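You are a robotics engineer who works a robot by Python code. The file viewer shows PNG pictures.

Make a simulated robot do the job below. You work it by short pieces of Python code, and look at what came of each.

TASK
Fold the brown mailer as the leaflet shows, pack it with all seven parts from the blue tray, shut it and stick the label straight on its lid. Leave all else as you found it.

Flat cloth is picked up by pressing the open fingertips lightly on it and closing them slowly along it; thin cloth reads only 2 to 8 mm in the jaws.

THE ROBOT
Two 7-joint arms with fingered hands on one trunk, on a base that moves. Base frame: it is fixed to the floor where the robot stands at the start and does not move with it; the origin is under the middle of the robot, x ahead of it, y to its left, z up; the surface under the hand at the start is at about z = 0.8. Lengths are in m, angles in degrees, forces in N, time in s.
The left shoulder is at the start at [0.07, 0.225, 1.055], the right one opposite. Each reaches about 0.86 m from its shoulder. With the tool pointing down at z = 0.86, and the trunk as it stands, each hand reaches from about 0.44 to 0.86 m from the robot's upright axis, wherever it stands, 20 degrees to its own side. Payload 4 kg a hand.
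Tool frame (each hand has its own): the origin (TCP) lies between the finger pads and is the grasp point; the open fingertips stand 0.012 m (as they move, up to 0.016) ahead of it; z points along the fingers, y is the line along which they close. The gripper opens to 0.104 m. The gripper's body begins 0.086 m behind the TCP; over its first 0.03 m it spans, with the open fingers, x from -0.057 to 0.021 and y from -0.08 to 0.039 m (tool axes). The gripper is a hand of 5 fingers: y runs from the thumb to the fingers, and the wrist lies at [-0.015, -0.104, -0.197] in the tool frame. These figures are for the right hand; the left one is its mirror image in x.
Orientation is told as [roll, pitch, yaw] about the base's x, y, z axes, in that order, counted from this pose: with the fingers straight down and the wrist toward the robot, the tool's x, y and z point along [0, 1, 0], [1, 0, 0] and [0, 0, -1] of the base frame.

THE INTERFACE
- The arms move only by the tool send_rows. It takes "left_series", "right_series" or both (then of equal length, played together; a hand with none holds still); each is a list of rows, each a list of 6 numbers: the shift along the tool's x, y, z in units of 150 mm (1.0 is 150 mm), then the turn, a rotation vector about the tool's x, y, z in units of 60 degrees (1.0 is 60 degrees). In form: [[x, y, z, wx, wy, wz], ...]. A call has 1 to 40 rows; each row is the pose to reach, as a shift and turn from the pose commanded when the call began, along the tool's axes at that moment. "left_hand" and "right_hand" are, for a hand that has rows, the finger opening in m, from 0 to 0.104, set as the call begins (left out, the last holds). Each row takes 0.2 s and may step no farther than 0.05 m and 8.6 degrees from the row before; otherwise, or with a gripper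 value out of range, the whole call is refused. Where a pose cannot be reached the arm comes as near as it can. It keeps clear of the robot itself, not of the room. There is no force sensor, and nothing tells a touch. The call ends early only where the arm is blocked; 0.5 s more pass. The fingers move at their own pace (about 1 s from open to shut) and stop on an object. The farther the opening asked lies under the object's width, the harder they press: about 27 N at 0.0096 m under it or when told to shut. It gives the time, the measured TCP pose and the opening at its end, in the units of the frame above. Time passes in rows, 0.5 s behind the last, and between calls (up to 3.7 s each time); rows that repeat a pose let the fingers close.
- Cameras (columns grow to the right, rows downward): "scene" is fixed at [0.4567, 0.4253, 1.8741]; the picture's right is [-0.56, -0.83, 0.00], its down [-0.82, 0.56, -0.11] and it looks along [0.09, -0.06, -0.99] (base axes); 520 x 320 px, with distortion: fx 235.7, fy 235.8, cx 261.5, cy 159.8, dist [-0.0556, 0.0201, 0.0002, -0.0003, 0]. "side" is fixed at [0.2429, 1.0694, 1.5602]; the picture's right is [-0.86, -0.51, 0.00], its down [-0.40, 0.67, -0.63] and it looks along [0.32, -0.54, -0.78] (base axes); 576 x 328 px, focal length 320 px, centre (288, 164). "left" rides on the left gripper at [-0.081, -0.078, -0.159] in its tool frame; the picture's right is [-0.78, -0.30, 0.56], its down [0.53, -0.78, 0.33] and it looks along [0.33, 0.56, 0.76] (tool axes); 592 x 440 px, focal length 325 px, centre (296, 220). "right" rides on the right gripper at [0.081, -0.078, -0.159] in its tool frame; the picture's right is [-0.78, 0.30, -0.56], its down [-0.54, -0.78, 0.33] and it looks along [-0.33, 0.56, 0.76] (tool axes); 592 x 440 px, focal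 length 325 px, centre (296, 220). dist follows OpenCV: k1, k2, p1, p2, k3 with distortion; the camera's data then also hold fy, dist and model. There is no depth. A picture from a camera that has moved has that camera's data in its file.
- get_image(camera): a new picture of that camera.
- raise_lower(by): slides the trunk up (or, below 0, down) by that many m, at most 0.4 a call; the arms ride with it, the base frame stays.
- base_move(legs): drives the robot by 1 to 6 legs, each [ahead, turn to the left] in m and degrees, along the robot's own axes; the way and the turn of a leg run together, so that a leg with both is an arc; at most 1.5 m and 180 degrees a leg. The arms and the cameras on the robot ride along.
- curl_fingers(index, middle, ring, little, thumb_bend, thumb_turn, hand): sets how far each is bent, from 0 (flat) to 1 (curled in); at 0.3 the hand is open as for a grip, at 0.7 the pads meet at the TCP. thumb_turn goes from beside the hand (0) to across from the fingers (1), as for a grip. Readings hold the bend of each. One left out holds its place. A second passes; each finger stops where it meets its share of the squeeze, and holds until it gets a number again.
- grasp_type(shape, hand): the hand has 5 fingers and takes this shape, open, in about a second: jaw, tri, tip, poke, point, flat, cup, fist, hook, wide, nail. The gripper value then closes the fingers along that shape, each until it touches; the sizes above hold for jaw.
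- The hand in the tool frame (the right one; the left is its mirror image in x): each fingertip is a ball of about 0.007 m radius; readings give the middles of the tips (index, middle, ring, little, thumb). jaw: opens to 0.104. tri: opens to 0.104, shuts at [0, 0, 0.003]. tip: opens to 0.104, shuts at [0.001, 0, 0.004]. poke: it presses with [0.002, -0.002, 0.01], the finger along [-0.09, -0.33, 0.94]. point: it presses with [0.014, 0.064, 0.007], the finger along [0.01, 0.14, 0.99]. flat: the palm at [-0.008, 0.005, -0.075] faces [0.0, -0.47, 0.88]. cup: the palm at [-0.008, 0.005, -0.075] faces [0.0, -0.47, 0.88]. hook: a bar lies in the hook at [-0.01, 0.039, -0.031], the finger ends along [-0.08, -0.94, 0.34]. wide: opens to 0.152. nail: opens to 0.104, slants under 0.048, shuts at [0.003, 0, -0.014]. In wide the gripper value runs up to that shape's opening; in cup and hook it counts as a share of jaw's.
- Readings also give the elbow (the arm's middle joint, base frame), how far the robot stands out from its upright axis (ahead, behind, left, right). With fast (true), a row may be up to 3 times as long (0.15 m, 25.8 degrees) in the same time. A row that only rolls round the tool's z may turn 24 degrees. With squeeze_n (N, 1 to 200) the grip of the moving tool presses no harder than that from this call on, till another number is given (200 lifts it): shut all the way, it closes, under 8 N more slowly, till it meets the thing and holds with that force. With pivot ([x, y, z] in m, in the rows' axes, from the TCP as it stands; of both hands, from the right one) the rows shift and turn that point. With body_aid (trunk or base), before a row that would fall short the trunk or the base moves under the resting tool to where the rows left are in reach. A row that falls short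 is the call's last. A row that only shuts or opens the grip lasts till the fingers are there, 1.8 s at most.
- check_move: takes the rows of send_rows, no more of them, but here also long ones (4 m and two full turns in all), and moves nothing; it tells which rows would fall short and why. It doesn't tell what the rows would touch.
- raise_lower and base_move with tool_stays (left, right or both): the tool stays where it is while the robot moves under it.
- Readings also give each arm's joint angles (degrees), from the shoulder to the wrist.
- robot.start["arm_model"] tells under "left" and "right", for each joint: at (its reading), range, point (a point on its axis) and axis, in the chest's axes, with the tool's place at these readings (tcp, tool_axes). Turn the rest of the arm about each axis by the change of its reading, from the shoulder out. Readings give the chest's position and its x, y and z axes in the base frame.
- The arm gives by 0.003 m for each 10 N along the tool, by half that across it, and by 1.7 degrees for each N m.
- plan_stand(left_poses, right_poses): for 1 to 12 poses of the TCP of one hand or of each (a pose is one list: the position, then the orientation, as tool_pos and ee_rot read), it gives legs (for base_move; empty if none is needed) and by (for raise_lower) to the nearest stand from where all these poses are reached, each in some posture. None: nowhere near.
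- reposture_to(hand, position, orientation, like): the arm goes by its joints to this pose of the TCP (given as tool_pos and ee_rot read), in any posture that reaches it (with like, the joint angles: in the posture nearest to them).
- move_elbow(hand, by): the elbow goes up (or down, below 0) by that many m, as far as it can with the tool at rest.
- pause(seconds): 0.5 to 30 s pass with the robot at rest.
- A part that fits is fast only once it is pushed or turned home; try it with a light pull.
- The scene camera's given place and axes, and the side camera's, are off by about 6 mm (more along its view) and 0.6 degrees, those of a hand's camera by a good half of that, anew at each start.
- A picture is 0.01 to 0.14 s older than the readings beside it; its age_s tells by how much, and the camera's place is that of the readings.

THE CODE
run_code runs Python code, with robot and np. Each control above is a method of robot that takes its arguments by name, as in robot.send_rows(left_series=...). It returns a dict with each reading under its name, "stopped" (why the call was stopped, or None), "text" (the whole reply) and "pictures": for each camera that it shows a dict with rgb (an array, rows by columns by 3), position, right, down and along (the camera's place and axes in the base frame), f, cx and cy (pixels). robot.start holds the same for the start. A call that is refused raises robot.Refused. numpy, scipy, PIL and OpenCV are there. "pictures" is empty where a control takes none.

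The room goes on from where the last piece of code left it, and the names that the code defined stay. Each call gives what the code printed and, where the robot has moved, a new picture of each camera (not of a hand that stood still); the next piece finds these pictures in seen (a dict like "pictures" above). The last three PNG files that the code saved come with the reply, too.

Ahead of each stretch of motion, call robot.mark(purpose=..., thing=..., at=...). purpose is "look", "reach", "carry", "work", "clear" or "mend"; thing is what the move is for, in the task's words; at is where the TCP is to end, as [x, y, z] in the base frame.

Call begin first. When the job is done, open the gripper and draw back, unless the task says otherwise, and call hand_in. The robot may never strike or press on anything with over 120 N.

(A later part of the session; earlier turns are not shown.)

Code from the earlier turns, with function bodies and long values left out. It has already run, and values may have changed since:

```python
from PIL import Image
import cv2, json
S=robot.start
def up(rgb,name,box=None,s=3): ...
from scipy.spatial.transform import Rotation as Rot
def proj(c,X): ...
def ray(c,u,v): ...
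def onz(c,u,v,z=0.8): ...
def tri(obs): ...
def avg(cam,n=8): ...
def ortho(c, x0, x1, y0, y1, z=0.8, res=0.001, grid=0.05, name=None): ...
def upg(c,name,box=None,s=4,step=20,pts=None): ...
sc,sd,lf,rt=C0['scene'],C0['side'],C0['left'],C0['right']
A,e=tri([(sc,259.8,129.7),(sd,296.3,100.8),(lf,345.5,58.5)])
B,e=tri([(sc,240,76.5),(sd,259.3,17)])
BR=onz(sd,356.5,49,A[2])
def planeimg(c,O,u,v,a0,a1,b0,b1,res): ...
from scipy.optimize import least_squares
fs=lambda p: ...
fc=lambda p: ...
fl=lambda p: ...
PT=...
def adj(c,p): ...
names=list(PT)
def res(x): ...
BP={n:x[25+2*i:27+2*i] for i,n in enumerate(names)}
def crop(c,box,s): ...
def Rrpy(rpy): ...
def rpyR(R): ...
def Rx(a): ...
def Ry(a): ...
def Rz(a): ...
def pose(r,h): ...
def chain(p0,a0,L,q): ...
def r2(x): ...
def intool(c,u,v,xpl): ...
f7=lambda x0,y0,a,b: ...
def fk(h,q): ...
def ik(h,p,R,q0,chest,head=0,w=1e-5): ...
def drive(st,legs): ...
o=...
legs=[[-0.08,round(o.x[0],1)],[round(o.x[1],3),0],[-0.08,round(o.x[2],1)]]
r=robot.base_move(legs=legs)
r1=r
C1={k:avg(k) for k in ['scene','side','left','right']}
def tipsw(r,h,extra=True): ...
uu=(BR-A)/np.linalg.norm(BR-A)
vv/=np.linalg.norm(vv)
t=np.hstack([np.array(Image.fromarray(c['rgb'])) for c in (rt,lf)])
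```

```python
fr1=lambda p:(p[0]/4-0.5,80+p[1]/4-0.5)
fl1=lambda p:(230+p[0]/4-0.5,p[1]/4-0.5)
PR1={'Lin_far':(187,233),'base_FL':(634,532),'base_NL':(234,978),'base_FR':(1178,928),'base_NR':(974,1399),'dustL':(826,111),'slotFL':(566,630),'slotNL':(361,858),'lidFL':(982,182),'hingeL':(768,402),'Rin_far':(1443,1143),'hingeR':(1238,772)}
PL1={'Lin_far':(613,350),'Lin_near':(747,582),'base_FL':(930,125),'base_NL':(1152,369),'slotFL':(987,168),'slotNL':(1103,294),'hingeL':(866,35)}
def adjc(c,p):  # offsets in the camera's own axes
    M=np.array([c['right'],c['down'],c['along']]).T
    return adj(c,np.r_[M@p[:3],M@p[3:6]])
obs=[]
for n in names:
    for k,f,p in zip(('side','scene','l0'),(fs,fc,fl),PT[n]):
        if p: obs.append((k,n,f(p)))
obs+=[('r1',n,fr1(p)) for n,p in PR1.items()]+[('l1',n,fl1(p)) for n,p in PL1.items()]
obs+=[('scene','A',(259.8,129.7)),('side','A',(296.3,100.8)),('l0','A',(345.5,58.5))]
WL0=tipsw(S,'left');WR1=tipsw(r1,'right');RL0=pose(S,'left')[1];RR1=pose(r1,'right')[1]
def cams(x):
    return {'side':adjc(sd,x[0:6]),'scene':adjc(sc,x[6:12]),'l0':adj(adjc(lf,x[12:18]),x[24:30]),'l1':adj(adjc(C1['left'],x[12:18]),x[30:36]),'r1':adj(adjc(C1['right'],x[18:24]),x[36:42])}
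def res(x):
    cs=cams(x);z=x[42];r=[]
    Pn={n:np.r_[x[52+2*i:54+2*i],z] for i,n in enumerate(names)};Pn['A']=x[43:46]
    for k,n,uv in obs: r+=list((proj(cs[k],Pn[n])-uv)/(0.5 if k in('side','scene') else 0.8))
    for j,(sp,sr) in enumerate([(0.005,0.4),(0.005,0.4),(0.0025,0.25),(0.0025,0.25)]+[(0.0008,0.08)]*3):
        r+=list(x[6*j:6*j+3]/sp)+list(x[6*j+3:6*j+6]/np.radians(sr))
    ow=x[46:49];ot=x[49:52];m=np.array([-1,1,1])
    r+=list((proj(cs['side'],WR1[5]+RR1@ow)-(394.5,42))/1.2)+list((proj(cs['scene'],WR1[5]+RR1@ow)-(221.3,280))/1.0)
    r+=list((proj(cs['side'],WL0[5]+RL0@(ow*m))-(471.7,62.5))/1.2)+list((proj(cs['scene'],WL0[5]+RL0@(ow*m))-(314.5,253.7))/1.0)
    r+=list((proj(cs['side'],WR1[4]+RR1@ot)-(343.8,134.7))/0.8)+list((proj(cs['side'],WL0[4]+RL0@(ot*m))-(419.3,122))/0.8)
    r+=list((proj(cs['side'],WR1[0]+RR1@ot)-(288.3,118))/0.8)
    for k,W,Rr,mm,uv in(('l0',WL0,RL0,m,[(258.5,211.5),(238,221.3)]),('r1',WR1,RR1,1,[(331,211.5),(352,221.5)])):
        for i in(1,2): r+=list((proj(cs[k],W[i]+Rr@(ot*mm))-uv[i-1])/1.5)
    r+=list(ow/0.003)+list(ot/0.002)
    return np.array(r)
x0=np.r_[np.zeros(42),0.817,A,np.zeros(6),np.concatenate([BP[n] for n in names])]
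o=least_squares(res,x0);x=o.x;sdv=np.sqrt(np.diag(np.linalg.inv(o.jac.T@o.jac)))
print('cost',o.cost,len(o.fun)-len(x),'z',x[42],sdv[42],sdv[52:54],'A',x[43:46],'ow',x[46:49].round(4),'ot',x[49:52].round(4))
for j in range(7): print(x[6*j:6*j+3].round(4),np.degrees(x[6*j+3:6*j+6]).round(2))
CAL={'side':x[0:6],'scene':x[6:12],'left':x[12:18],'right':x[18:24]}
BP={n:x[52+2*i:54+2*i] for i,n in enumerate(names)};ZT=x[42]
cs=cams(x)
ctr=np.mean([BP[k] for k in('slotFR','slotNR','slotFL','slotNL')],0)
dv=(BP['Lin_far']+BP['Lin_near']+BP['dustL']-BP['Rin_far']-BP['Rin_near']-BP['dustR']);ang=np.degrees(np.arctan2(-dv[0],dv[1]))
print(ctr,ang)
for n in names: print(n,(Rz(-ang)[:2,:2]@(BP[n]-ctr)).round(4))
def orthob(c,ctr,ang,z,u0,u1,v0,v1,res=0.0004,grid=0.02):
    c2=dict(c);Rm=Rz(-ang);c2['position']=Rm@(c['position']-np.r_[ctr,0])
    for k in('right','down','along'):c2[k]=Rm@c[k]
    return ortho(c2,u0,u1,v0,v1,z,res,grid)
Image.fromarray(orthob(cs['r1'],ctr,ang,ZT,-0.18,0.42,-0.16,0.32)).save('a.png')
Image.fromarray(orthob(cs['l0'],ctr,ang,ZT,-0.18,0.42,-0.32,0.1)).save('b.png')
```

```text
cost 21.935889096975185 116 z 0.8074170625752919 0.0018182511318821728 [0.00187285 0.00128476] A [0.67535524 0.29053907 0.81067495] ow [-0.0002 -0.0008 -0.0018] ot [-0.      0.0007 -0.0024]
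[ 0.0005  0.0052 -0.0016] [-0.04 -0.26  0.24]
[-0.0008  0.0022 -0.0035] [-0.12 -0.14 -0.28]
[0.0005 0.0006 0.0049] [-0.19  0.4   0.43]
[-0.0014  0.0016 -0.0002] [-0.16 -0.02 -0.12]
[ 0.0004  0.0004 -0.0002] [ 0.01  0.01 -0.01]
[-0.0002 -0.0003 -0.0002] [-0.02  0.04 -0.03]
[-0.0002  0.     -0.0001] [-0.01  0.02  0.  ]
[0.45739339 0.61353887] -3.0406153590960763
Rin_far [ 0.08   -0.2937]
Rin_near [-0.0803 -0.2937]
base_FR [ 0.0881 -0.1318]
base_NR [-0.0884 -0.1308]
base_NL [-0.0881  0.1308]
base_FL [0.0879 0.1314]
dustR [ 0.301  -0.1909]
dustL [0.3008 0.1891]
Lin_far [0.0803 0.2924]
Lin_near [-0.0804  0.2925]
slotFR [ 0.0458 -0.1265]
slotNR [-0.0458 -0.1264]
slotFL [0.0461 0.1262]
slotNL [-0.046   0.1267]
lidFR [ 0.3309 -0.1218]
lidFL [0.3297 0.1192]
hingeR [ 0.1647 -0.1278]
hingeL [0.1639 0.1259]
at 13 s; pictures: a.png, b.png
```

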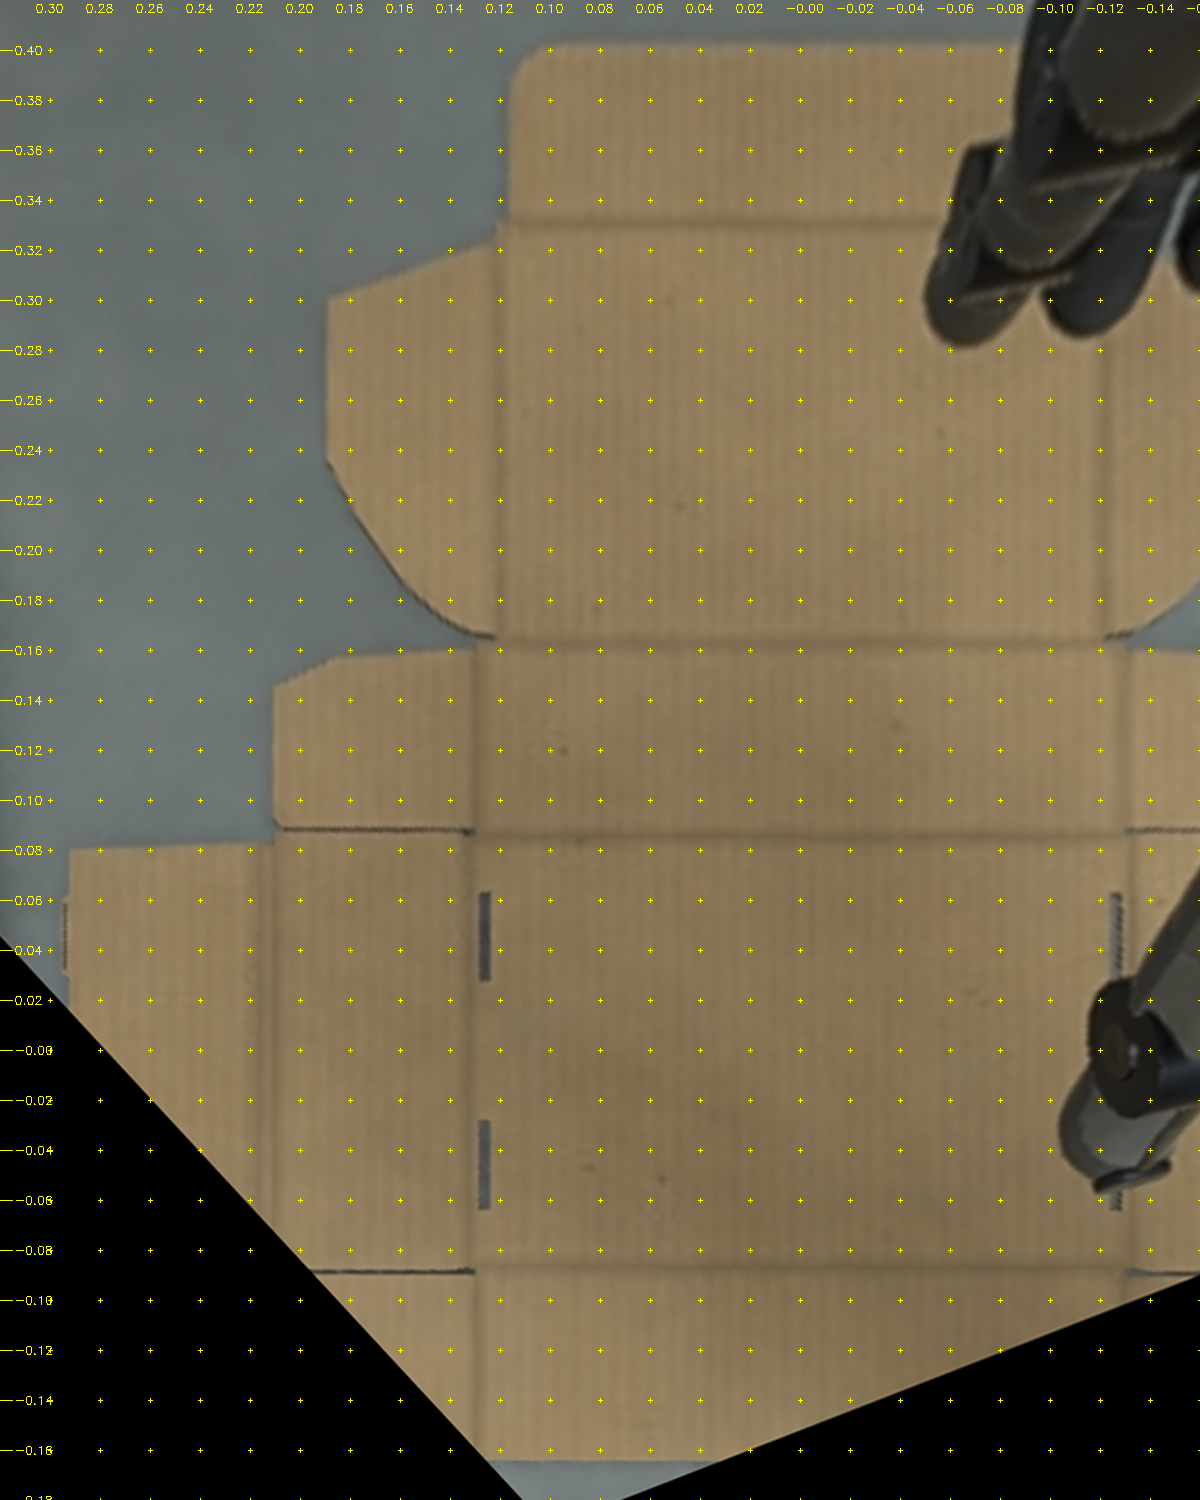

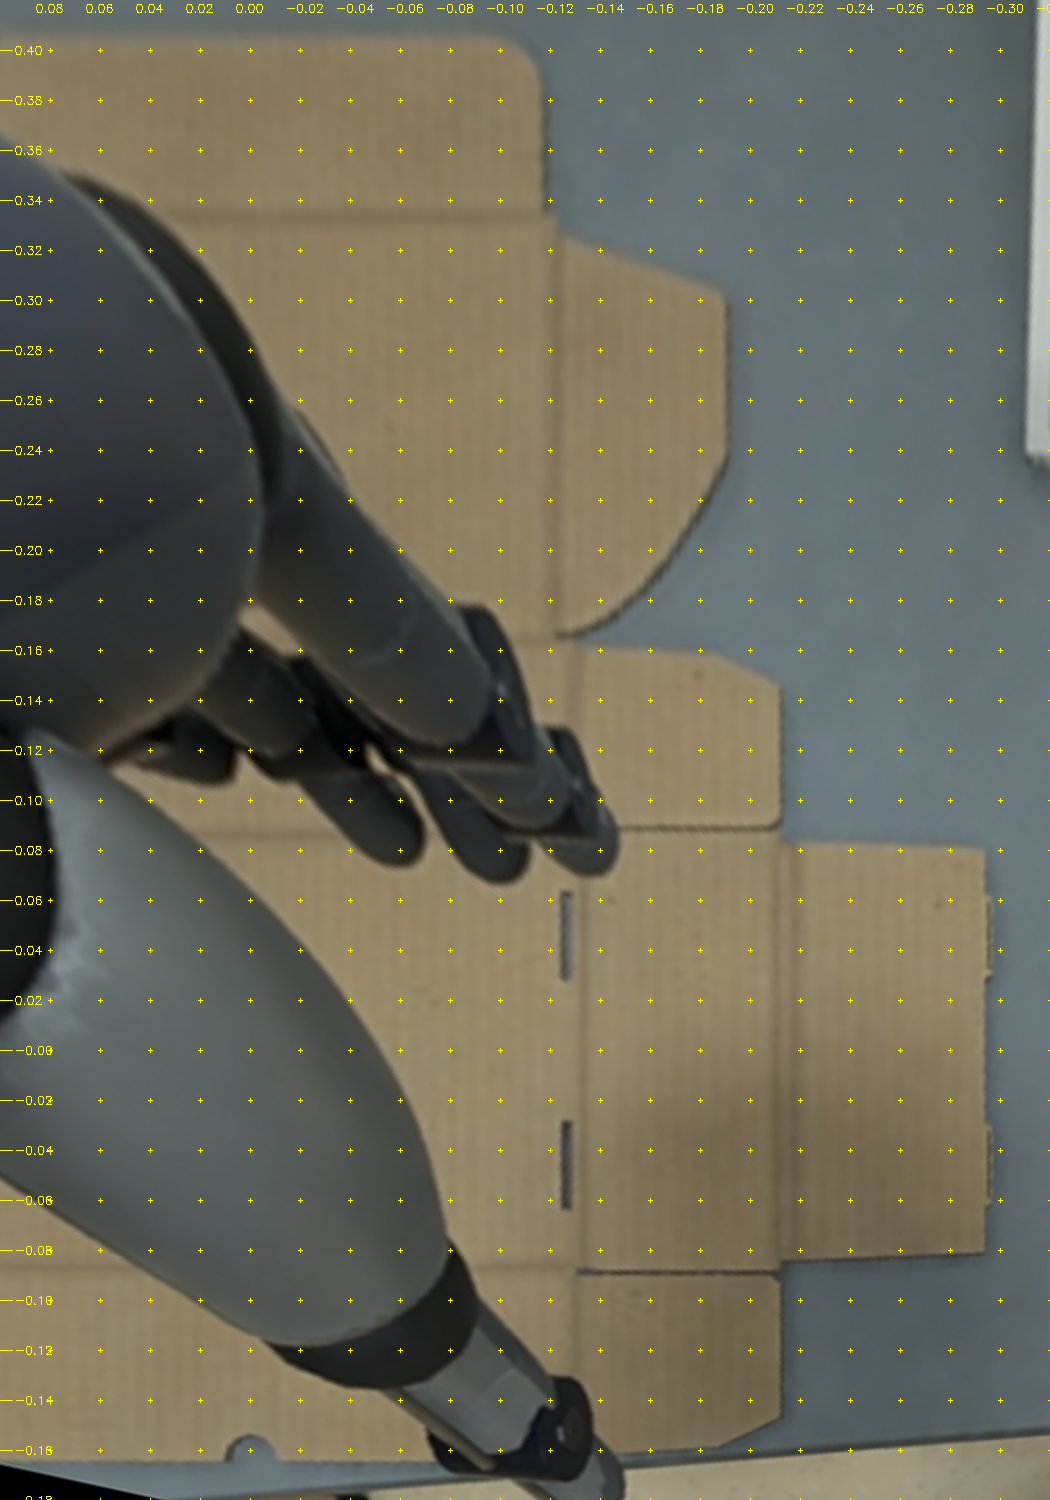

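```python
def cal(k,c): return adjc(c,CAL[k])
def snap(ks=('scene','side','left','right'),n=4): return {k:cal(k,avg(k,n)) for k in ks}
# box model: name:(parent, point on crease, crease axis (positive = fold inward), polygon in the flat blank)
def mir(P): return [(a,-b) for a,b in P]
ear=[(0.089,0.130),(0.089,0.211),(0.146,0.211),(0.158,0.187),(0.161,0.130)]
earf=[(-a,b) for a,b in ear]
dust=[(0.166,0.121),(0.168,0.136),(0.176,0.149),(0.187,0.160),(0.236,0.190),(0.301,0.190),(0.325,0.121)]
out=[(-0.088,0.1325),(0.088,0.1325),(0.088,0.211),(-0.088,0.211)]
stp=[(-0.084,0.211),(0.084,0.211),(0.084,0.217),(-0.084,0.217)]
inn=[(-0.084,0.217),(0.084,0.217),(0.0805,0.293),(-0.0805,0.293)]
PAN={'base':(None,None,None,[(-0.0865,-0.1325),(0.0865,-0.1325),(0.0865,0.1325),(-0.0865,0.1325)]),
'front':('base',(-0.0865,0),(0,1),[(-0.0865,-0.13),(-0.0865,0.13),(-0.164,0.13),(-0.164,-0.13)]),
'back':('base',(0.0865,0),(0,-1),[(0.0865,-0.13),(0.0865,0.13),(0.163,0.13),(0.163,-0.13)]),
'lid':('back',(0.163,0),(0,-1),[(0.163,-0.121),(0.163,0.121),(0.331,0.121),(0.331,-0.121)]),
'tuck':('lid',(0.331,0),(0,-1),[(0.331,-0.117),(0.331,0.117),(0.387,0.116),(0.399,0.111),(0.404,0.099),(0.404,-0.099),(0.399,-0.111),(0.387,-0.116)])}
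for s,sg,f in(('L',1,list),('R',-1,mir)):
    PAN['eb'+s]=('back',(0,0.13*sg),(sg,0),f(ear));PAN['ef'+s]=('front',(0,0.13*sg),(sg,0),f(earf))
    PAN['dust'+s]=('lid',(0,0.121*sg),(sg,0),f(dust));PAN['out'+s]=('base',(0,0.1325*sg),(sg,0),f(out))
    PAN['stp'+s]=('out'+s,(0,0.211*sg),(sg,0),f(stp));PAN['inn'+s]=('stp'+s,(0,0.217*sg),(sg,0),f(inn))
def frames(st):
    Rb=Rz(st['yaw'])@Ry(-st.get('tilt',0))@Rx(st.get('roll',0));F={'base':(Rb,np.array([st['x'],st['y'],st['z']]))}
    for n,(par,p,a,_) in PAN.items():
        if par is None: continue
        Rp,tp=F[par];Rl=Rot.from_rotvec(np.radians(st.get(n,0))*np.r_[a,0]).as_matrix();p=np.r_[p,0]
        F[n]=(Rp@Rl,tp+Rp@(p-Rl@p))
    return F
def bp(st,n,u,v,w=0,F=None):
    R,t=(F or frames(st))[n];return R@np.array([u,v,w])+t
def polys(st):
    F=frames(st);return {n:np.array([bp(st,n,a,b,0,F) for a,b in PAN[n][3]]) for n in PAN}
def over(c,st,name=None,box=None,s=3,step=20,pts=None,only=None):
    rgb=c['rgb']
    if box is None: box=(0,0,rgb.shape[1],rgb.shape[0])
    upg(c,'_t.bmp',box,s,step,pts);a=np.array(Image.open('_t.bmp'))
    if st:
      for n,Pp in polys(st).items():
        if only and n not in only: continue
        Q=np.concatenate([np.linspace(Pp[i],Pp[(i+1)%len(Pp)],14) for i in range(len(Pp))])
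        ok=((Q-c['position'])@c['along'])>0.03;uv=(proj(c,Q)-box[:2]+0.5)*s
        for i in range(len(Q)-1):
            if ok[i] and ok[i+1] and i%2==0 and abs(uv[i:i+2]).max()<1e4: cv2.line(a,tuple(uv[i].round().astype(int).tolist()),tuple(uv[i+1].round().astype(int).tolist()),(0,255,255),1,cv2.LINE_AA)
    if name: Image.fromarray(a).save(name)
    return a
st={'x':ctr[0],'y':ctr[1],'z':ZT,'yaw':ang}
K1={k:cal(k,c) for k,c in C1.items()}
over(K1['left'],st,'a.png',(230,0,592,300),4)
# table front edge (top corner) from several views
E=[onz(K1['left'],*fl1(p),ZT-0.002) for p in[(1445,479),(465,1038)]]+[onz(cs['l0'],*fl(p),ZT-0.002) for p in[(1478,640),(905,922)]]+[onz(cs['side'],*fs(p),ZT-0.002) for p in[(945,1195),(1347,315)]]
E=np.array(E);print(E.round(4));pf=np.polyfit(E[:,1],E[:,0],1);print(pf,np.degrees(np.arctan(-pf[0])),E[:,0]-np.polyval(pf,E[:,1]))
p,R=pose(r1,'right');g=lambda a,b:(275+a/9-0.5,5+b/9-0.5)
for n,q,xp in[('iMCP',(245,785),0.012),('iPIP',(165,935),0.012),('iDIP',(130,995),0.01),('itip',(120,1020),0.006),('mPIP',(120,838),-0.008),('mDIP',(115,935),-0.008),('tb',(510,810),0),('tMP',(575,985),0),('tIP',(598,1122),0.003),('ttip',(620,1170),0),('backhand',(400,595),-0.012),('ring',(640,540),0.02)]:
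    print(n,intool(K1['side'],*g(*q),xp).round(4))
```

```text
[[0.2782 0.7135 0.8054]
 [0.2667 1.1087 0.8054]
 [0.292  0.2355 0.8054]
 [0.2872 0.4565 0.8054]
 [0.2749 0.8532 0.8054]
 [0.2882 0.3638 0.8054]]
[-0.0290931  0.2992697] 1.6664415963820818 [-0.00034046 -0.00034674 -0.00045477  0.00119387  0.00042569 -0.00047758]
iMCP [ 0.012   0.0284 -0.0816]
iPIP [ 0.012   0.0462 -0.035 ]
iDIP [ 0.01    0.0559 -0.0121]
itip [0.006  0.0606 0.0007]
mPIP [-0.008   0.0676 -0.0388]
mDIP [-0.008   0.0691 -0.0102]
tb [ 0.     -0.0235 -0.0858]
tMP [ 0.     -0.0419 -0.0476]
tIP [ 0.003  -0.0523 -0.0157]
ttip [ 0.     -0.0581 -0.0011]
backhand [-0.012   0.0079 -0.1178]
ring [ 0.02   -0.0471 -0.166 ]
at 13 s; pictures: a.png
```

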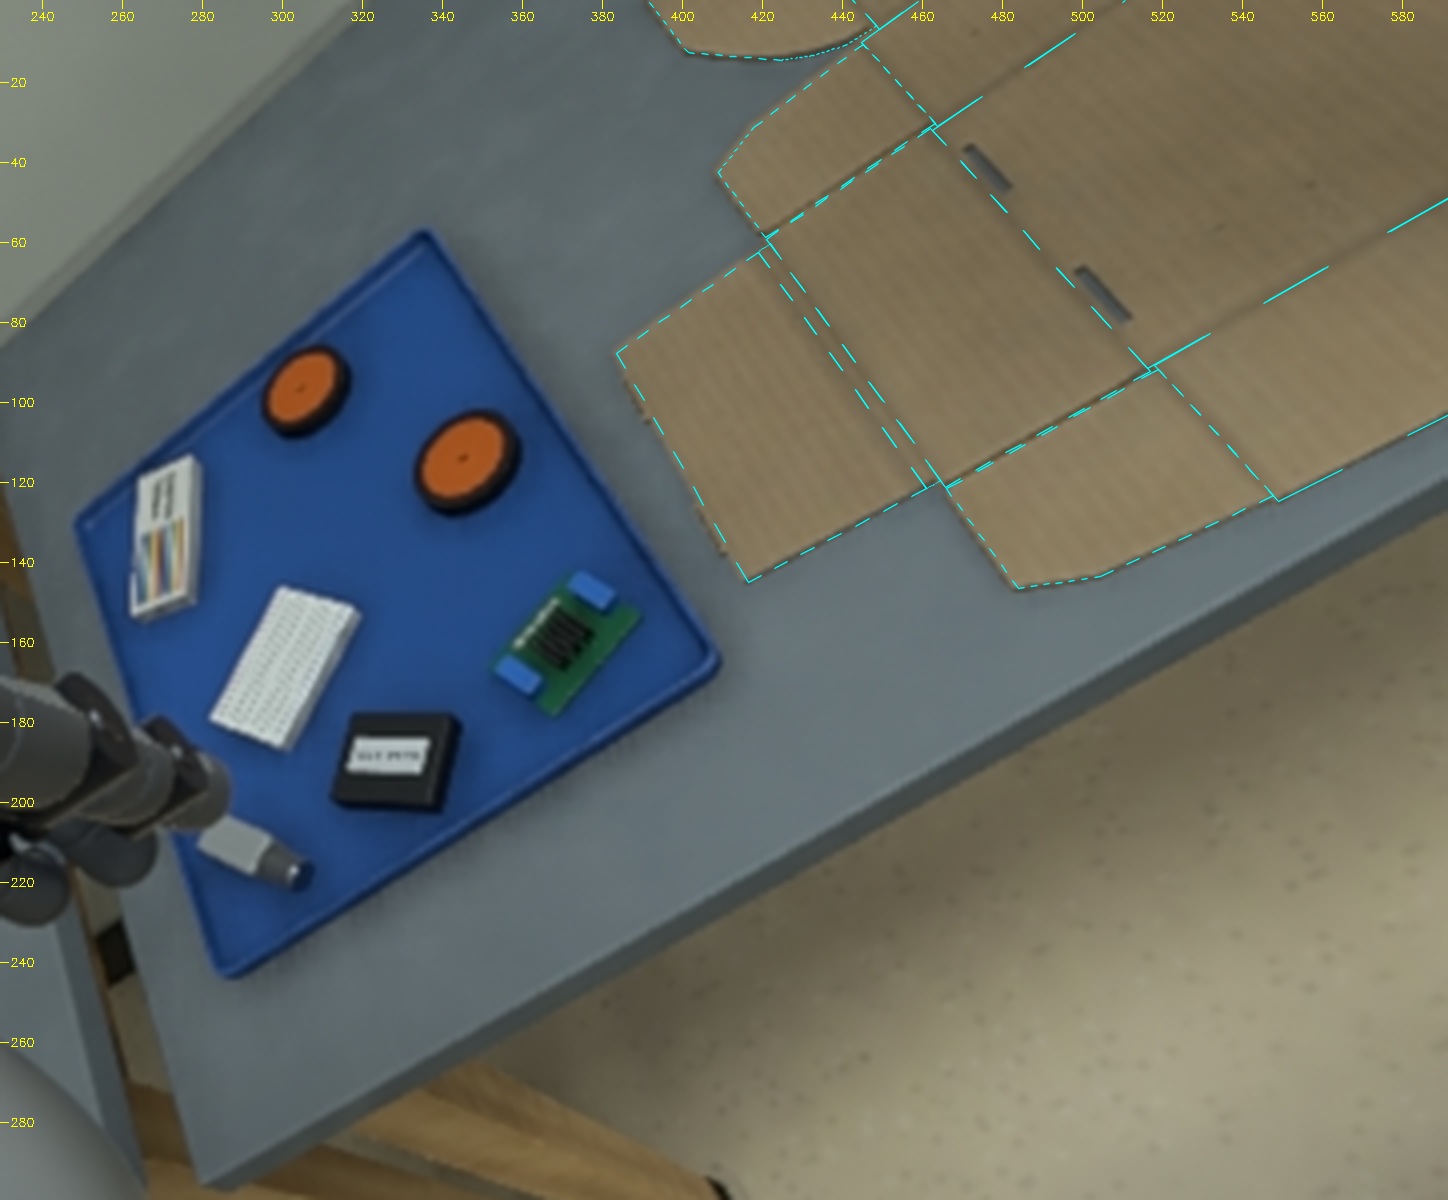

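```python
from scipy.spatial.transform import Slerp
CMD={h:pose(r1,h) for h in('left','right')}
LAST=r1
def rv(Ra,Rb): return Rot.from_matrix(Ra.T@Rb).as_rotvec()
def slerp(Ra,Rb,t): return Ra@Rot.from_rotvec(rv(Ra,Rb)*t).as_matrix()
def lin(a,b,step=0.04,astep=7.5,n=None):
    if n is None: n=max(1,int(np.ceil(max(np.linalg.norm(b[0]-a[0])/step,np.degrees(np.linalg.norm(rv(a[1],b[1])))/astep)-1e-6)))
    return [(a[0]+(b[0]-a[0])*i/n,slerp(a[1],b[1],i/n)) for i in range(1,n+1)]
def curve(keys,step=0.04,astep=7.5,n=None,rad=0.04):
    # polyline through poses with rounded corners, resampled evenly
    D=[keys[0]]
    def dist(a,b): return max(np.linalg.norm(b[0]-a[0]),np.degrees(np.linalg.norm(rv(a[1],b[1])))/astep*step)
    def mix(a,b,t): return (a[0]+(b[0]-a[0])*t,slerp(a[1],b[1],t))
    for i in range(1,len(keys)-1):
        a,b,c=keys[i-1],keys[i],keys[i+1]
        A_=mix(b,a,min(0.5,rad/max(np.linalg.norm(a[0]-b[0]),1e-6)));C_=mix(b,c,min(0.5,rad/max(np.linalg.norm(c[0]-b[0]),1e-6)))
        D+=lin(D[-1],A_,n=12)
        D+=[mix(mix(A_,b,t),mix(b,C_,t),t) for t in np.linspace(0,1,11)[1:]]
    D+=lin(D[-1],keys[-1],n=12)
    s=np.r_[0,np.cumsum([dist(D[i],D[i+1])+1e-9 for i in range(len(D)-1)])]
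    if n is None: n=max(1,int(np.ceil(s[-1]/step-1e-4)))
    O=[]
    for k in range(1,n+1):
        x_=s[-1]*k/n;i=min(np.searchsorted(s,x_,side='right')-1,len(D)-2)
        O.append(mix(D[i],D[i+1],(x_-s[i])/(s[i+1]-s[i])))
    return O
def rows(c,PP): return [[float(v) for v in np.r_[c[1].T@(p-c[0])/0.15,np.degrees(rv(c[1],R))/60]] for p,R in PP]
def pad(L,Rr):
    if L and Rr:
        n=max(len(L),len(Rr));L=L+[L[-1]]*(n-len(L));Rr=Rr+[Rr[-1]]*(n-len(Rr))
    return L,Rr
def check(L=None,Rr=None):
    L,Rr=pad(L,Rr);kw={}
    if L: kw['left_series']=rows(CMD['left'],L)
    if Rr: kw['right_series']=rows(CMD['right'],Rr)
    print(len(L or Rr),'rows:',robot.check_move(**kw)['text'])
def status(r,hs=('left','right')):
    for h in hs:
        p,R=pose(r,h)
        print(h[0],'tcp',p,r[h+'_ee_rot'],'err mm',((p-CMD[h][0])*1000).round(1),'deg',np.degrees(CMD[h][1]@rv(CMD[h][1],R)).round(1),'gap',r[h+'_finger_gap'],'q',r[h+'_joint angles'],'\n   tips',r[h+'_fingertips'])
    print('t',r['time_s'],'stopped',r['stopped'],'chest',r['chest position'])
def go(L=None,Rr=None,lh=None,rh=None,quiet=False,**kw):
    global LAST
    L,Rr=pad(L,Rr)
    if L: kw['left_series']=rows(CMD['left'],L)
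    if Rr: kw['right_series']=rows(CMD['right'],Rr)
    if lh is not None: kw['left_hand']=lh
    if rh is not None: kw['right_hand']=rh
    r=robot.send_rows(**kw);LAST=r
    if L: CMD['left']=L[-1]
    if Rr: CMD['right']=Rr[-1]
    if not quiet: status(r)
    if r['stopped']: print(r['text']);raise RuntimeError('stopped: '+str(r['stopped']))
    return r
def Pz(p,rpy): return (np.array(p,float),Rrpy(rpy))
def at(pt,R,tl): return (np.array(pt,float)-R@np.array(tl,float),R)   # pose that puts tool point tl at pt
def mark(pur,thing,P): robot.mark(purpose=pur,thing=thing,at=[round(float(v),3) for v in P[0]])
pr=bp(st,'base',-0.015,0.0);print(pr)
Rhi=Pz([pr[0],pr[1],0.835],[0,0,ang]);Rdn=Pz([pr[0],pr[1],0.8165],[0,0,ang])
PRr=curve([CMD['right'],Pz([pr[0],pr[1],0.92],[0,0,ang]),Rhi],step=0.04)+lin(Rhi,Rdn,n=3)
Lrd=Pz([0.465,0.925,0.915],[0,-10,-55])
PLl=curve([CMD['left'],Pz([0.36,0.96,1.02],[0,-10,-40]),Lrd],step=0.045)
PRr=curve([CMD['right'],Pz([pr[0],pr[1],0.92],[0,0,ang]),Rhi],n=len(PLl)-3)+lin(Rhi,Rdn,n=3)
check(PLl,PRr)
```

```text
[0.44241451 0.61433453 0.80741706]
10 rows: every row is in reach
left fingertips at the last pose, as now bent (base frame): [[0.492, 0.873, 0.923], [0.507, 0.882, 0.922], [0.521, 0.891, 0.926], [0.53, 0.905, 0.944], [0.431, 0.971, 0.903]]
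right fingertips at the last pose, as now bent (base frame): [[0.502, 0.617, 0.813], [0.502, 0.6, 0.812], [0.501, 0.583, 0.816], [0.499, 0.569, 0.835], [0.385, 0.617, 0.814]]
at 13 s; pictures: scene, side
```

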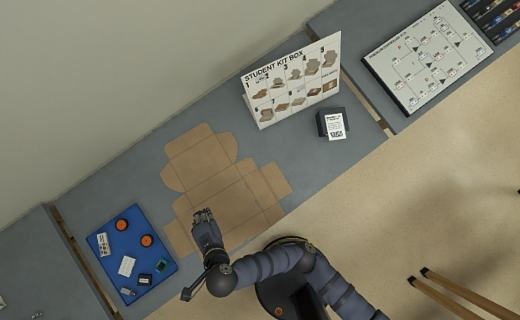

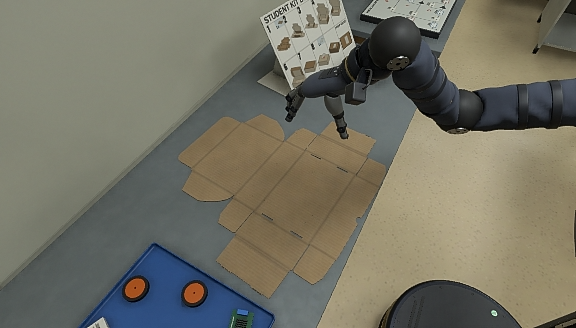

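```python
Rhi=Pz([pr[0],pr[1],0.829],[0,0,ang])
PLl=curve([CMD['left'],Pz([0.36,0.96,1.02],[0,-10,-40]),Lrd],n=12)
PRr=curve([CMD['right'],Pz([pr[0],pr[1],0.92],[0,0,ang]),Pz([pr[0],pr[1],0.85],[0,0,ang])],n=10)+lin(Pz([pr[0],pr[1],0.85],[0,0,ang]),Rhi,n=2)
mark('reach','brown mailer',Rhi)
r2_=go(PLl,PRr)
C2={k:avg(k,4) for k in('scene','side','left','right')};K={k:cal(k,c) for k,c in C2.items()}
over(K['right'],st,'a.png',None,2.5);over(K['left'],st,'b.png',None,2.5)
```

```text
l tcp [0.4647 0.9249 0.9162] [-0.2, -10.0, -55.0] err mm [-0.3 -0.1  1.2] deg [-0.1  0.2 -0. ] gap 0.1036 q [50.6, 33.8, -28.3, 57.1, 83.0, -72.6, -59.9] 
   tips [[-0.0053, 0.0578, 0.0037], [0.0109, 0.0589, 0.004], [0.0279, 0.0596, 0.0004], [0.0432, 0.0572, -0.0191], [-0.0004, -0.0595, 0.0019]]
r tcp [0.4436 0.613  0.8273] [0.0, -0.1, -2.8] err mm [ 1.2 -1.3 -1.7] deg [-0.  -0.1  0.2] gap 0.1036 q [48.2, 10.7, -61.3, 75.3, 13.7, -75.1, 61.2] 
   tips [[0.0058, 0.0573, 0.0026], [-0.0106, 0.0589, 0.0039], [-0.0274, 0.0585, 0.0004], [-0.043, 0.0575, -0.0191], [0.0001, -0.0591, 0.0024]]
t 17.0 stopped None chest [-0.1837, 0.6083, 1.2254]
at 17 s; pictures: scene, right, left, side, a.png, b.png
```

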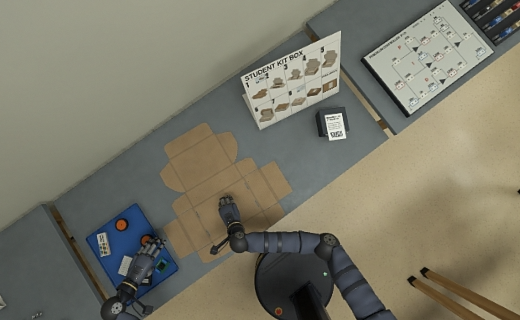

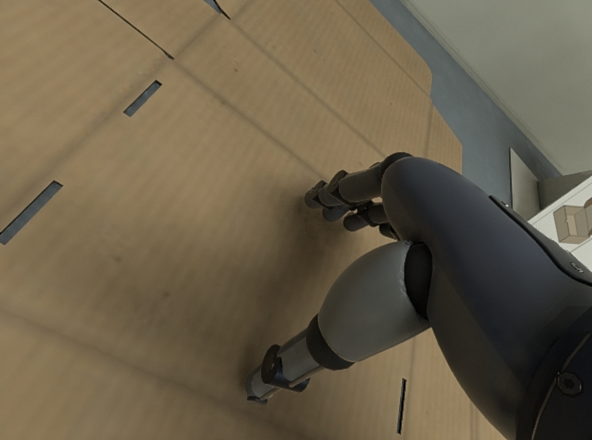

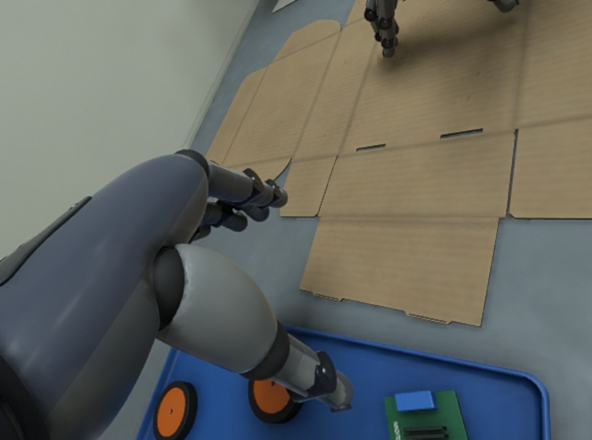

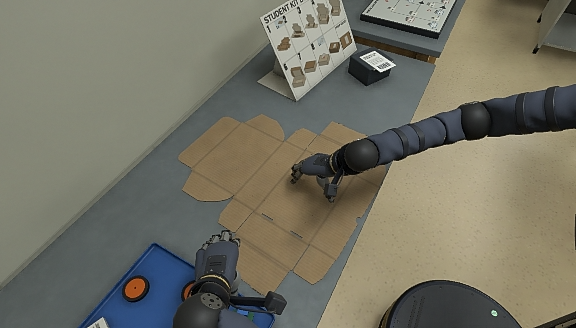

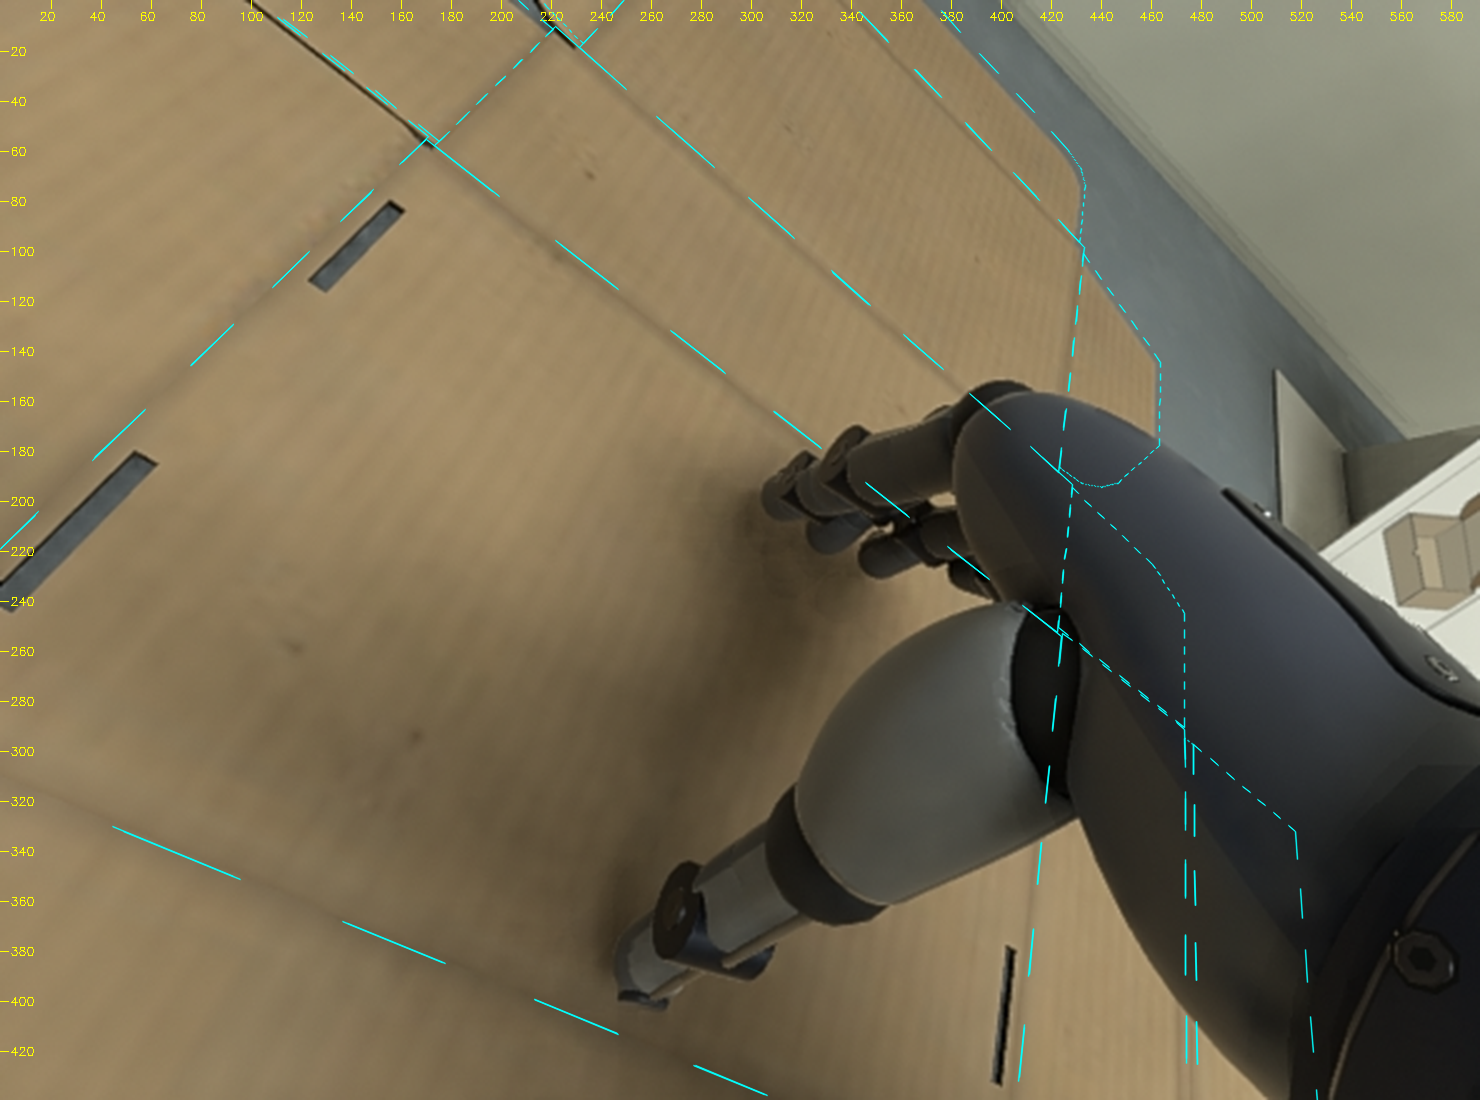

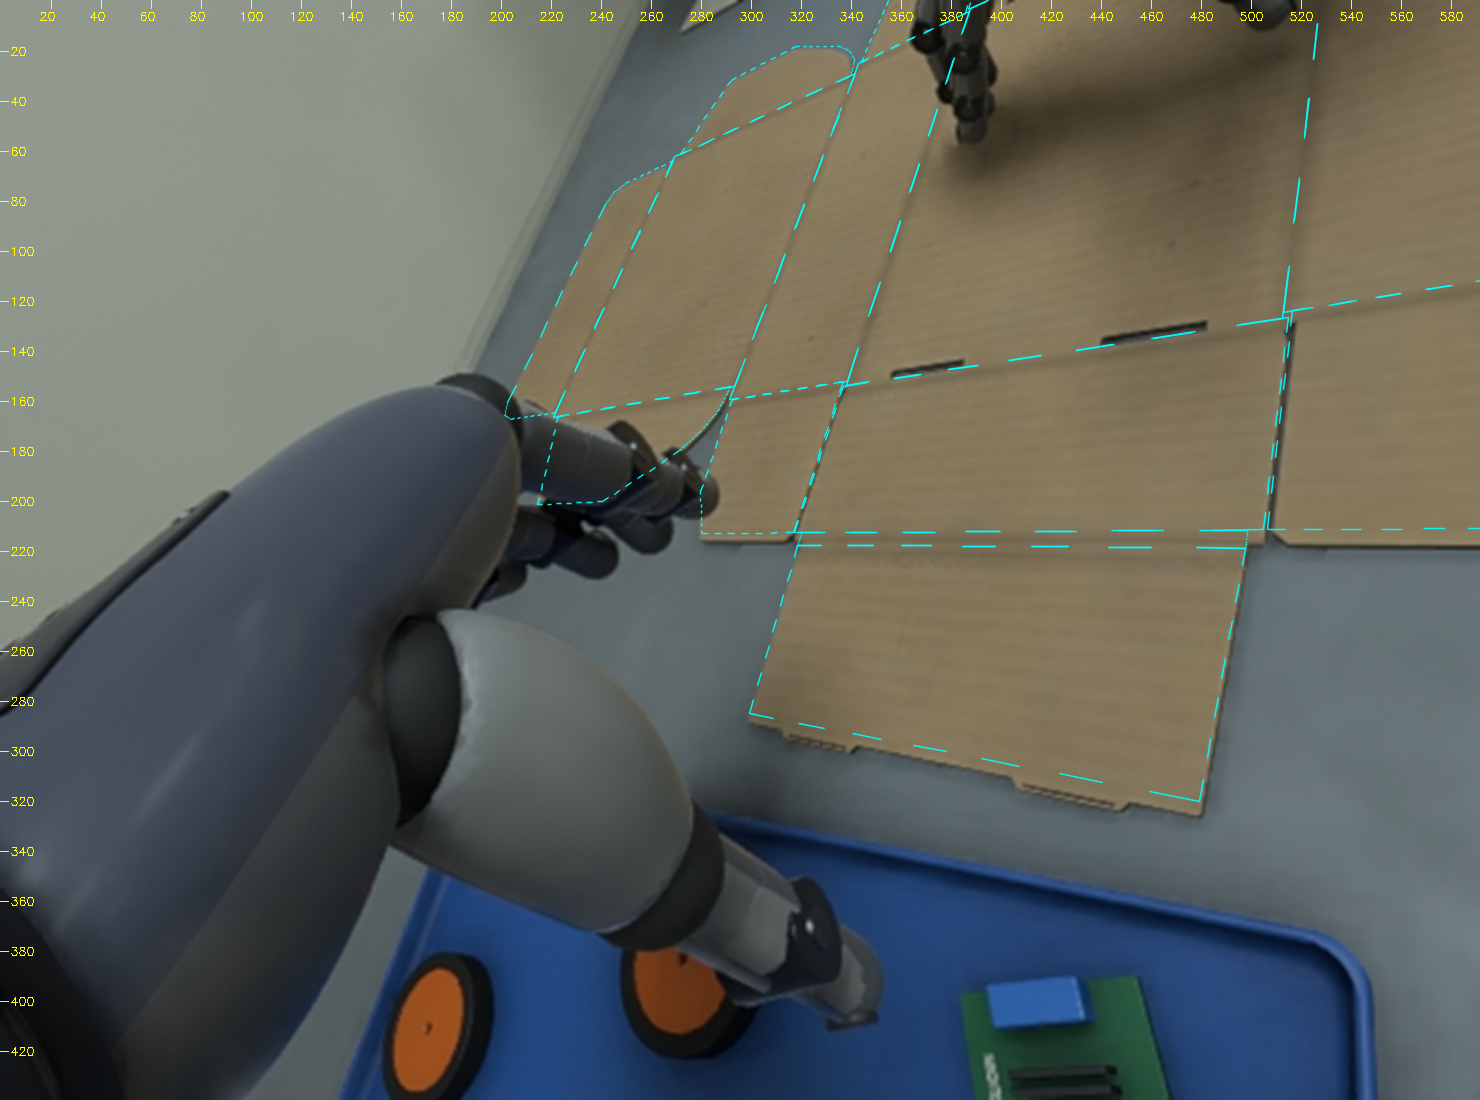

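```python
PR2={'slotFL':(357,246),'slotNR':(1005,1011),'base_FL':(434,146),'slotNL':(78,524),'dustR':(1157,366)}
PL2={'slotFL':(927,369),'slotNL':(1153,332),'Lin_far':(748,721),'Lin_near':(1201,814),'base_NL':(1293,322),'base_FL':(843,389)}
res_old=res;NX=len(x);WR2=tipsw(r2_,'right');RR2=pose(r2_,'right')[1]
def res2(y):
    x=y[:NX];e=y[NX:];r=list(res_old(x));z=x[42]
    Pn={n:np.r_[x[52+2*i:54+2*i],z] for i,n in enumerate(names)}
    cr=adj(adjc(C2['right'],x[18:24]),e[:6]);cl=adj(adjc(C2['left'],x[12:18]),e[6:])
    for c,D in((cr,PR2),(cl,PL2)):
        for n,p in D.items(): r+=list((proj(c,Pn[n])-fl(p))/1.0)
    r+=list((proj(cl,WR2[0]+RR2@x[49:52])-fl((971,127)))/1.2)
    for j in(0,6): r+=list(e[j:j+3]/0.0008)+list(e[j+3:j+6]/np.radians(0.08))
    return np.array(r)
o=least_squares(res2,np.r_[x,np.zeros(12)]);y=o.x;sdv=np.sqrt(np.diag(np.linalg.inv(o.jac.T@o.jac)))
print('cost',o.cost,len(o.fun)-len(y),'z',y[42],sdv[42],sdv[52:54],'ow',y[46:49].round(4),'ot',y[49:52].round(4))
for j in range(7): print(y[6*j:6*j+3].round(4),np.degrees(y[6*j+3:6*j+6]).round(2))
print(y[NX:].round(4))
CAL={'side':y[0:6],'scene':y[6:12],'left':y[12:18],'right':y[18:24]}
BP={n:y[52+2*i:54+2*i] for i,n in enumerate(names)};ZT=y[42]
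ctr=np.mean([BP[k] for k in('slotFR','slotNR','slotFL','slotNL')],0)
dv=(BP['Lin_far']+BP['Lin_near']+BP['dustL']-BP['Rin_far']-BP['Rin_near']-BP['dustR']);ang=np.degrees(np.arctan2(-dv[0],dv[1]))
print(ctr,ang)
for n in names: print(n,(Rz(-ang)[:2,:2]@(BP[n]-ctr)).round(4),end='; ')
st={'x':ctr[0],'y':ctr[1],'z':ZT,'yaw':ang};cs=cams(y[:NX])
E=[onz(cs['l1'],*fl1(p),ZT-0.002) for p in[(1445,479),(465,1038)]]+[onz(cs['l0'],*fl(p),ZT-0.002) for p in[(1478,640),(905,922)]]+[onz(cs['side'],*fs(p),ZT-0.002) for p in[(945,1195),(1347,315)]]
E=np.array(E);pf=np.polyfit(E[:,1],E[:,0],1);print('\nedge',pf,np.degrees(np.arctan(-pf[0])))
```

```text
cost 27.386650419961093 140 z 0.805721641161024 0.0014809771505600456 [0.00143322 0.00113803] ow [-0.0002 -0.0004 -0.0018] ot [ 0.0003  0.0015 -0.0019]
[ 0.      0.0051 -0.0037] [-0.11 -0.33  0.21]
[-0.0005  0.0016 -0.0044] [-0.11 -0.21 -0.31]
[ 0.0008 -0.0002  0.0064] [-0.28  0.34  0.41]
[-0.0016  0.0013 -0.0008] [-0.02 -0.06 -0.12]
[ 0.0003  0.0002 -0.0002] [ 0.01  0.02 -0.  ]
[-0.0004 -0.     -0.0003] [ 0.    0.06 -0.02]
[-0.0001 -0.     -0.0005] [-0.01  0.03 -0.01]
[-0.0001  0.0001  0.0004  0.     -0.0004  0.0004  0.0002 -0.0005 -0.
 -0.0003 -0.0001 -0.    ]
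[0.45833418 0.61462592] -3.020033549733864
Rin_far [ 0.0804 -0.2945]; Rin_near [-0.0801 -0.2947]; base_FR [ 0.0885 -0.1324]; base_NR [-0.0885 -0.1314]; base_NL [-0.0885  0.1311]; base_FL [0.0884 0.1313]; dustR [ 0.3016 -0.1914]; dustL [0.302  0.1899]; Lin_far [0.0806 0.2935]; Lin_near [-0.0807  0.2933]; slotFR [ 0.046  -0.1269]; slotNR [-0.0457 -0.127 ]; slotFL [0.0455 0.1269]; slotNL [-0.0458  0.127 ]; lidFR [ 0.3319 -0.1219]; lidFL [0.331  0.1197]; hingeR [ 0.1654 -0.1282]; hingeL [0.1644 0.1264]; 
edge [-0.03033383  0.30060204] 1.737467614255537
at 17 s; pictures: none, as the robot has not moved
```

```python
pr=bp(st,'base',-0.015,0.0)
Rdn=Pz([pr[0]-0.0006,pr[1],0.815],[0,0,ang])
mark('reach','brown mailer',Rdn)
r=go(None,lin(CMD['right'],Rdn,n=3))
```

```text
l tcp [0.4644 0.925  0.9163] [-0.2, -9.8, -55.0] err mm [-0.6  0.   1.3] deg [ 0.1  0.3 -0. ] gap 0.1036 q [50.5, 33.8, -28.3, 57.1, 83.0, -72.6, -59.9] 
   tips [[-0.0053, 0.0578, 0.0037], [0.0109, 0.0589, 0.004], [0.0279, 0.0596, 0.0004], [0.0432, 0.0572, -0.0191], [-0.0004, -0.0595, 0.0019]]
r tcp [0.4456 0.6158 0.8149] [0.0, -0.2, -2.8] err mm [ 2.8  0.4 -0.1] deg [-0.  -0.2  0.2] gap 0.1032 q [47.5, 9.9, -61.7, 73.2, 12.7, -73.1, 61.5] 
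   tips [[0.0058, 0.0573, 0.0026], [-0.0106, 0.0589, 0.0039], [-0.0274, 0.0585, 0.0004], [-0.043, 0.0575, -0.0191], [0.0001, -0.0591, 0.0024]]
t 18.1 stopped None chest [-0.1839, 0.6083, 1.2254]
at 18 s; pictures: scene, right, side
```

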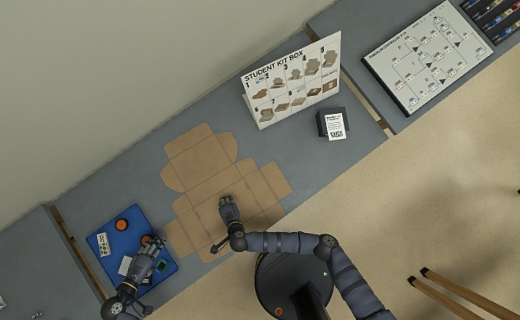

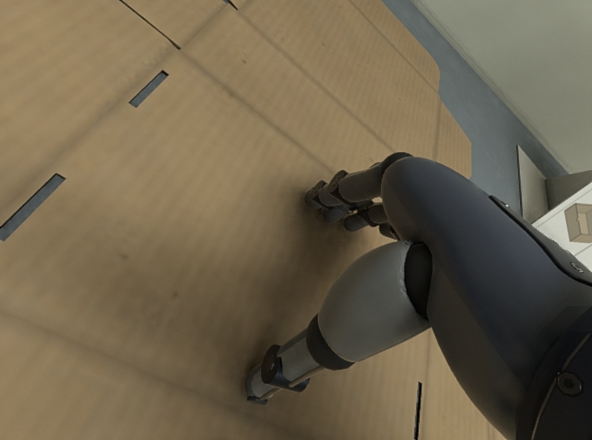

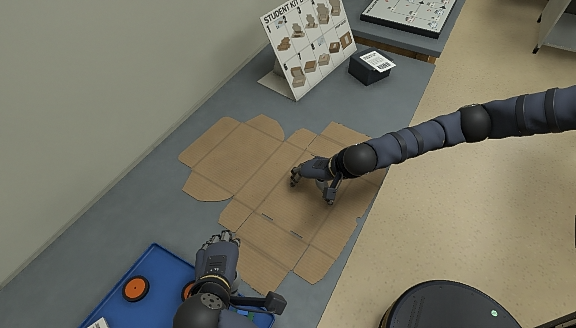

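```python
Rdn=(CMD['right'][0]+[0,0,-0.002],CMD['right'][1])
mark('work','brown mailer',Rdn)
r=go(None,[Rdn]);print(r['right_bend'])
```

```text
l tcp [0.4643 0.925  0.9163] [-0.2, -9.8, -55.0] err mm [-0.7  0.   1.3] deg [ 0.1  0.3 -0. ] gap 0.1036 q [50.5, 33.8, -28.3, 57.1, 83.0, -72.6, -59.9] 
   tips [[-0.0053, 0.0578, 0.0037], [0.0109, 0.0589, 0.004], [0.0279, 0.0596, 0.0004], [0.0432, 0.0572, -0.0191], [-0.0004, -0.0595, 0.0019]]
r tcp [0.4451 0.6156 0.8145] [0.0, -0.4, -2.7] err mm [2.3 0.2 1.5] deg [-0.  -0.4  0.3] gap 0.1033 q [47.4, 10.0, -61.7, 73.4, 12.5, -73.1, 61.6] 
   tips [[0.0058, 0.0573, 0.0026], [-0.0106, 0.0589, 0.0039], [-0.0274, 0.0585, 0.0004], [-0.043, 0.0575, -0.0191], [0.0001, -0.0591, 0.0024]]
t 18.5 stopped None chest [-0.1841, 0.6084, 1.2254]
[0.3, 0.3, 0.3, 0.3, 0.3, 0.97]
at 19 s; pictures: scene, side
```

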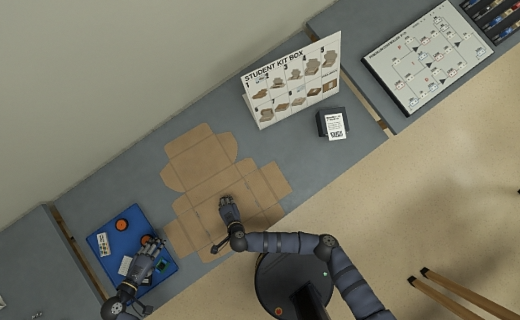

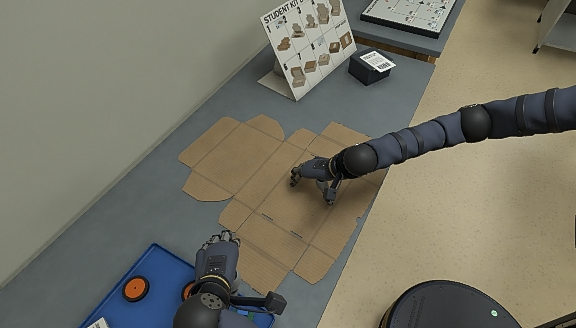

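```python
EY=1.74
def edge(y): return np.polyval(pf,y)
st2=dict(st,x=edge(0.61)+0.0865-0.04,y=0.61,yaw=EY)
def carry(P,sa,sb,n='base'):
    Ra,ta=frames(sa)[n];Rb,tb=frames(sb)[n];D=Rb@Ra.T
    return (tb+D@(P[0]-ta),D@P[1])
T=carry(CMD['right'],st,st2);c0=CMD['right']
ts=(1-np.cos(np.linspace(0,np.pi,11)[1:]))/2
mark('carry','brown mailer',T)
r=go(None,[(c0[0]+(T[0]-c0[0])*t,slerp(c0[1],T[1],t)) for t in ts])
K=snap();over(K['side'],st2,'a.png',(170,90,440,320),5);over(K['left'],st2,'b.png',None,2.5);over(K['right'],st2,'c.png',None,2.5);
```

```text
l tcp [0.4645 0.925  0.9162] [-0.2, -9.8, -55.0] err mm [-0.5  0.   1.2] deg [ 0.1  0.3 -0. ] gap 0.1036 q [50.6, 33.9, -28.3, 57.1, 83.0, -72.7, -59.8] 
   tips [[-0.0053, 0.0578, 0.0037], [0.0109, 0.0589, 0.004], [0.0279, 0.0596, 0.0004], [0.0432, 0.0572, -0.0191], [-0.0004, -0.0595, 0.0019]]
r tcp [0.3169 0.6088 0.8153] [0.0, -0.4, 2.0] err mm [ 3.9 -0.7  2.3] deg [ 0.  -0.4  0.3] gap 0.104 q [37.4, 20.1, -67.1, 102.8, 7.6, -84.9, 68.6] 
   tips [[0.0058, 0.0573, 0.0026], [-0.011, 0.0609, 0.0038], [-0.0274, 0.0585, 0.0004], [-0.043, 0.0575, -0.0191], [-0.0006, -0.0602, 0.0017]]
t 21.0 stopped None chest [-0.1838, 0.6071, 1.2249]
at 21 s; pictures: scene, right, side, a.png, b.png, c.png
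```

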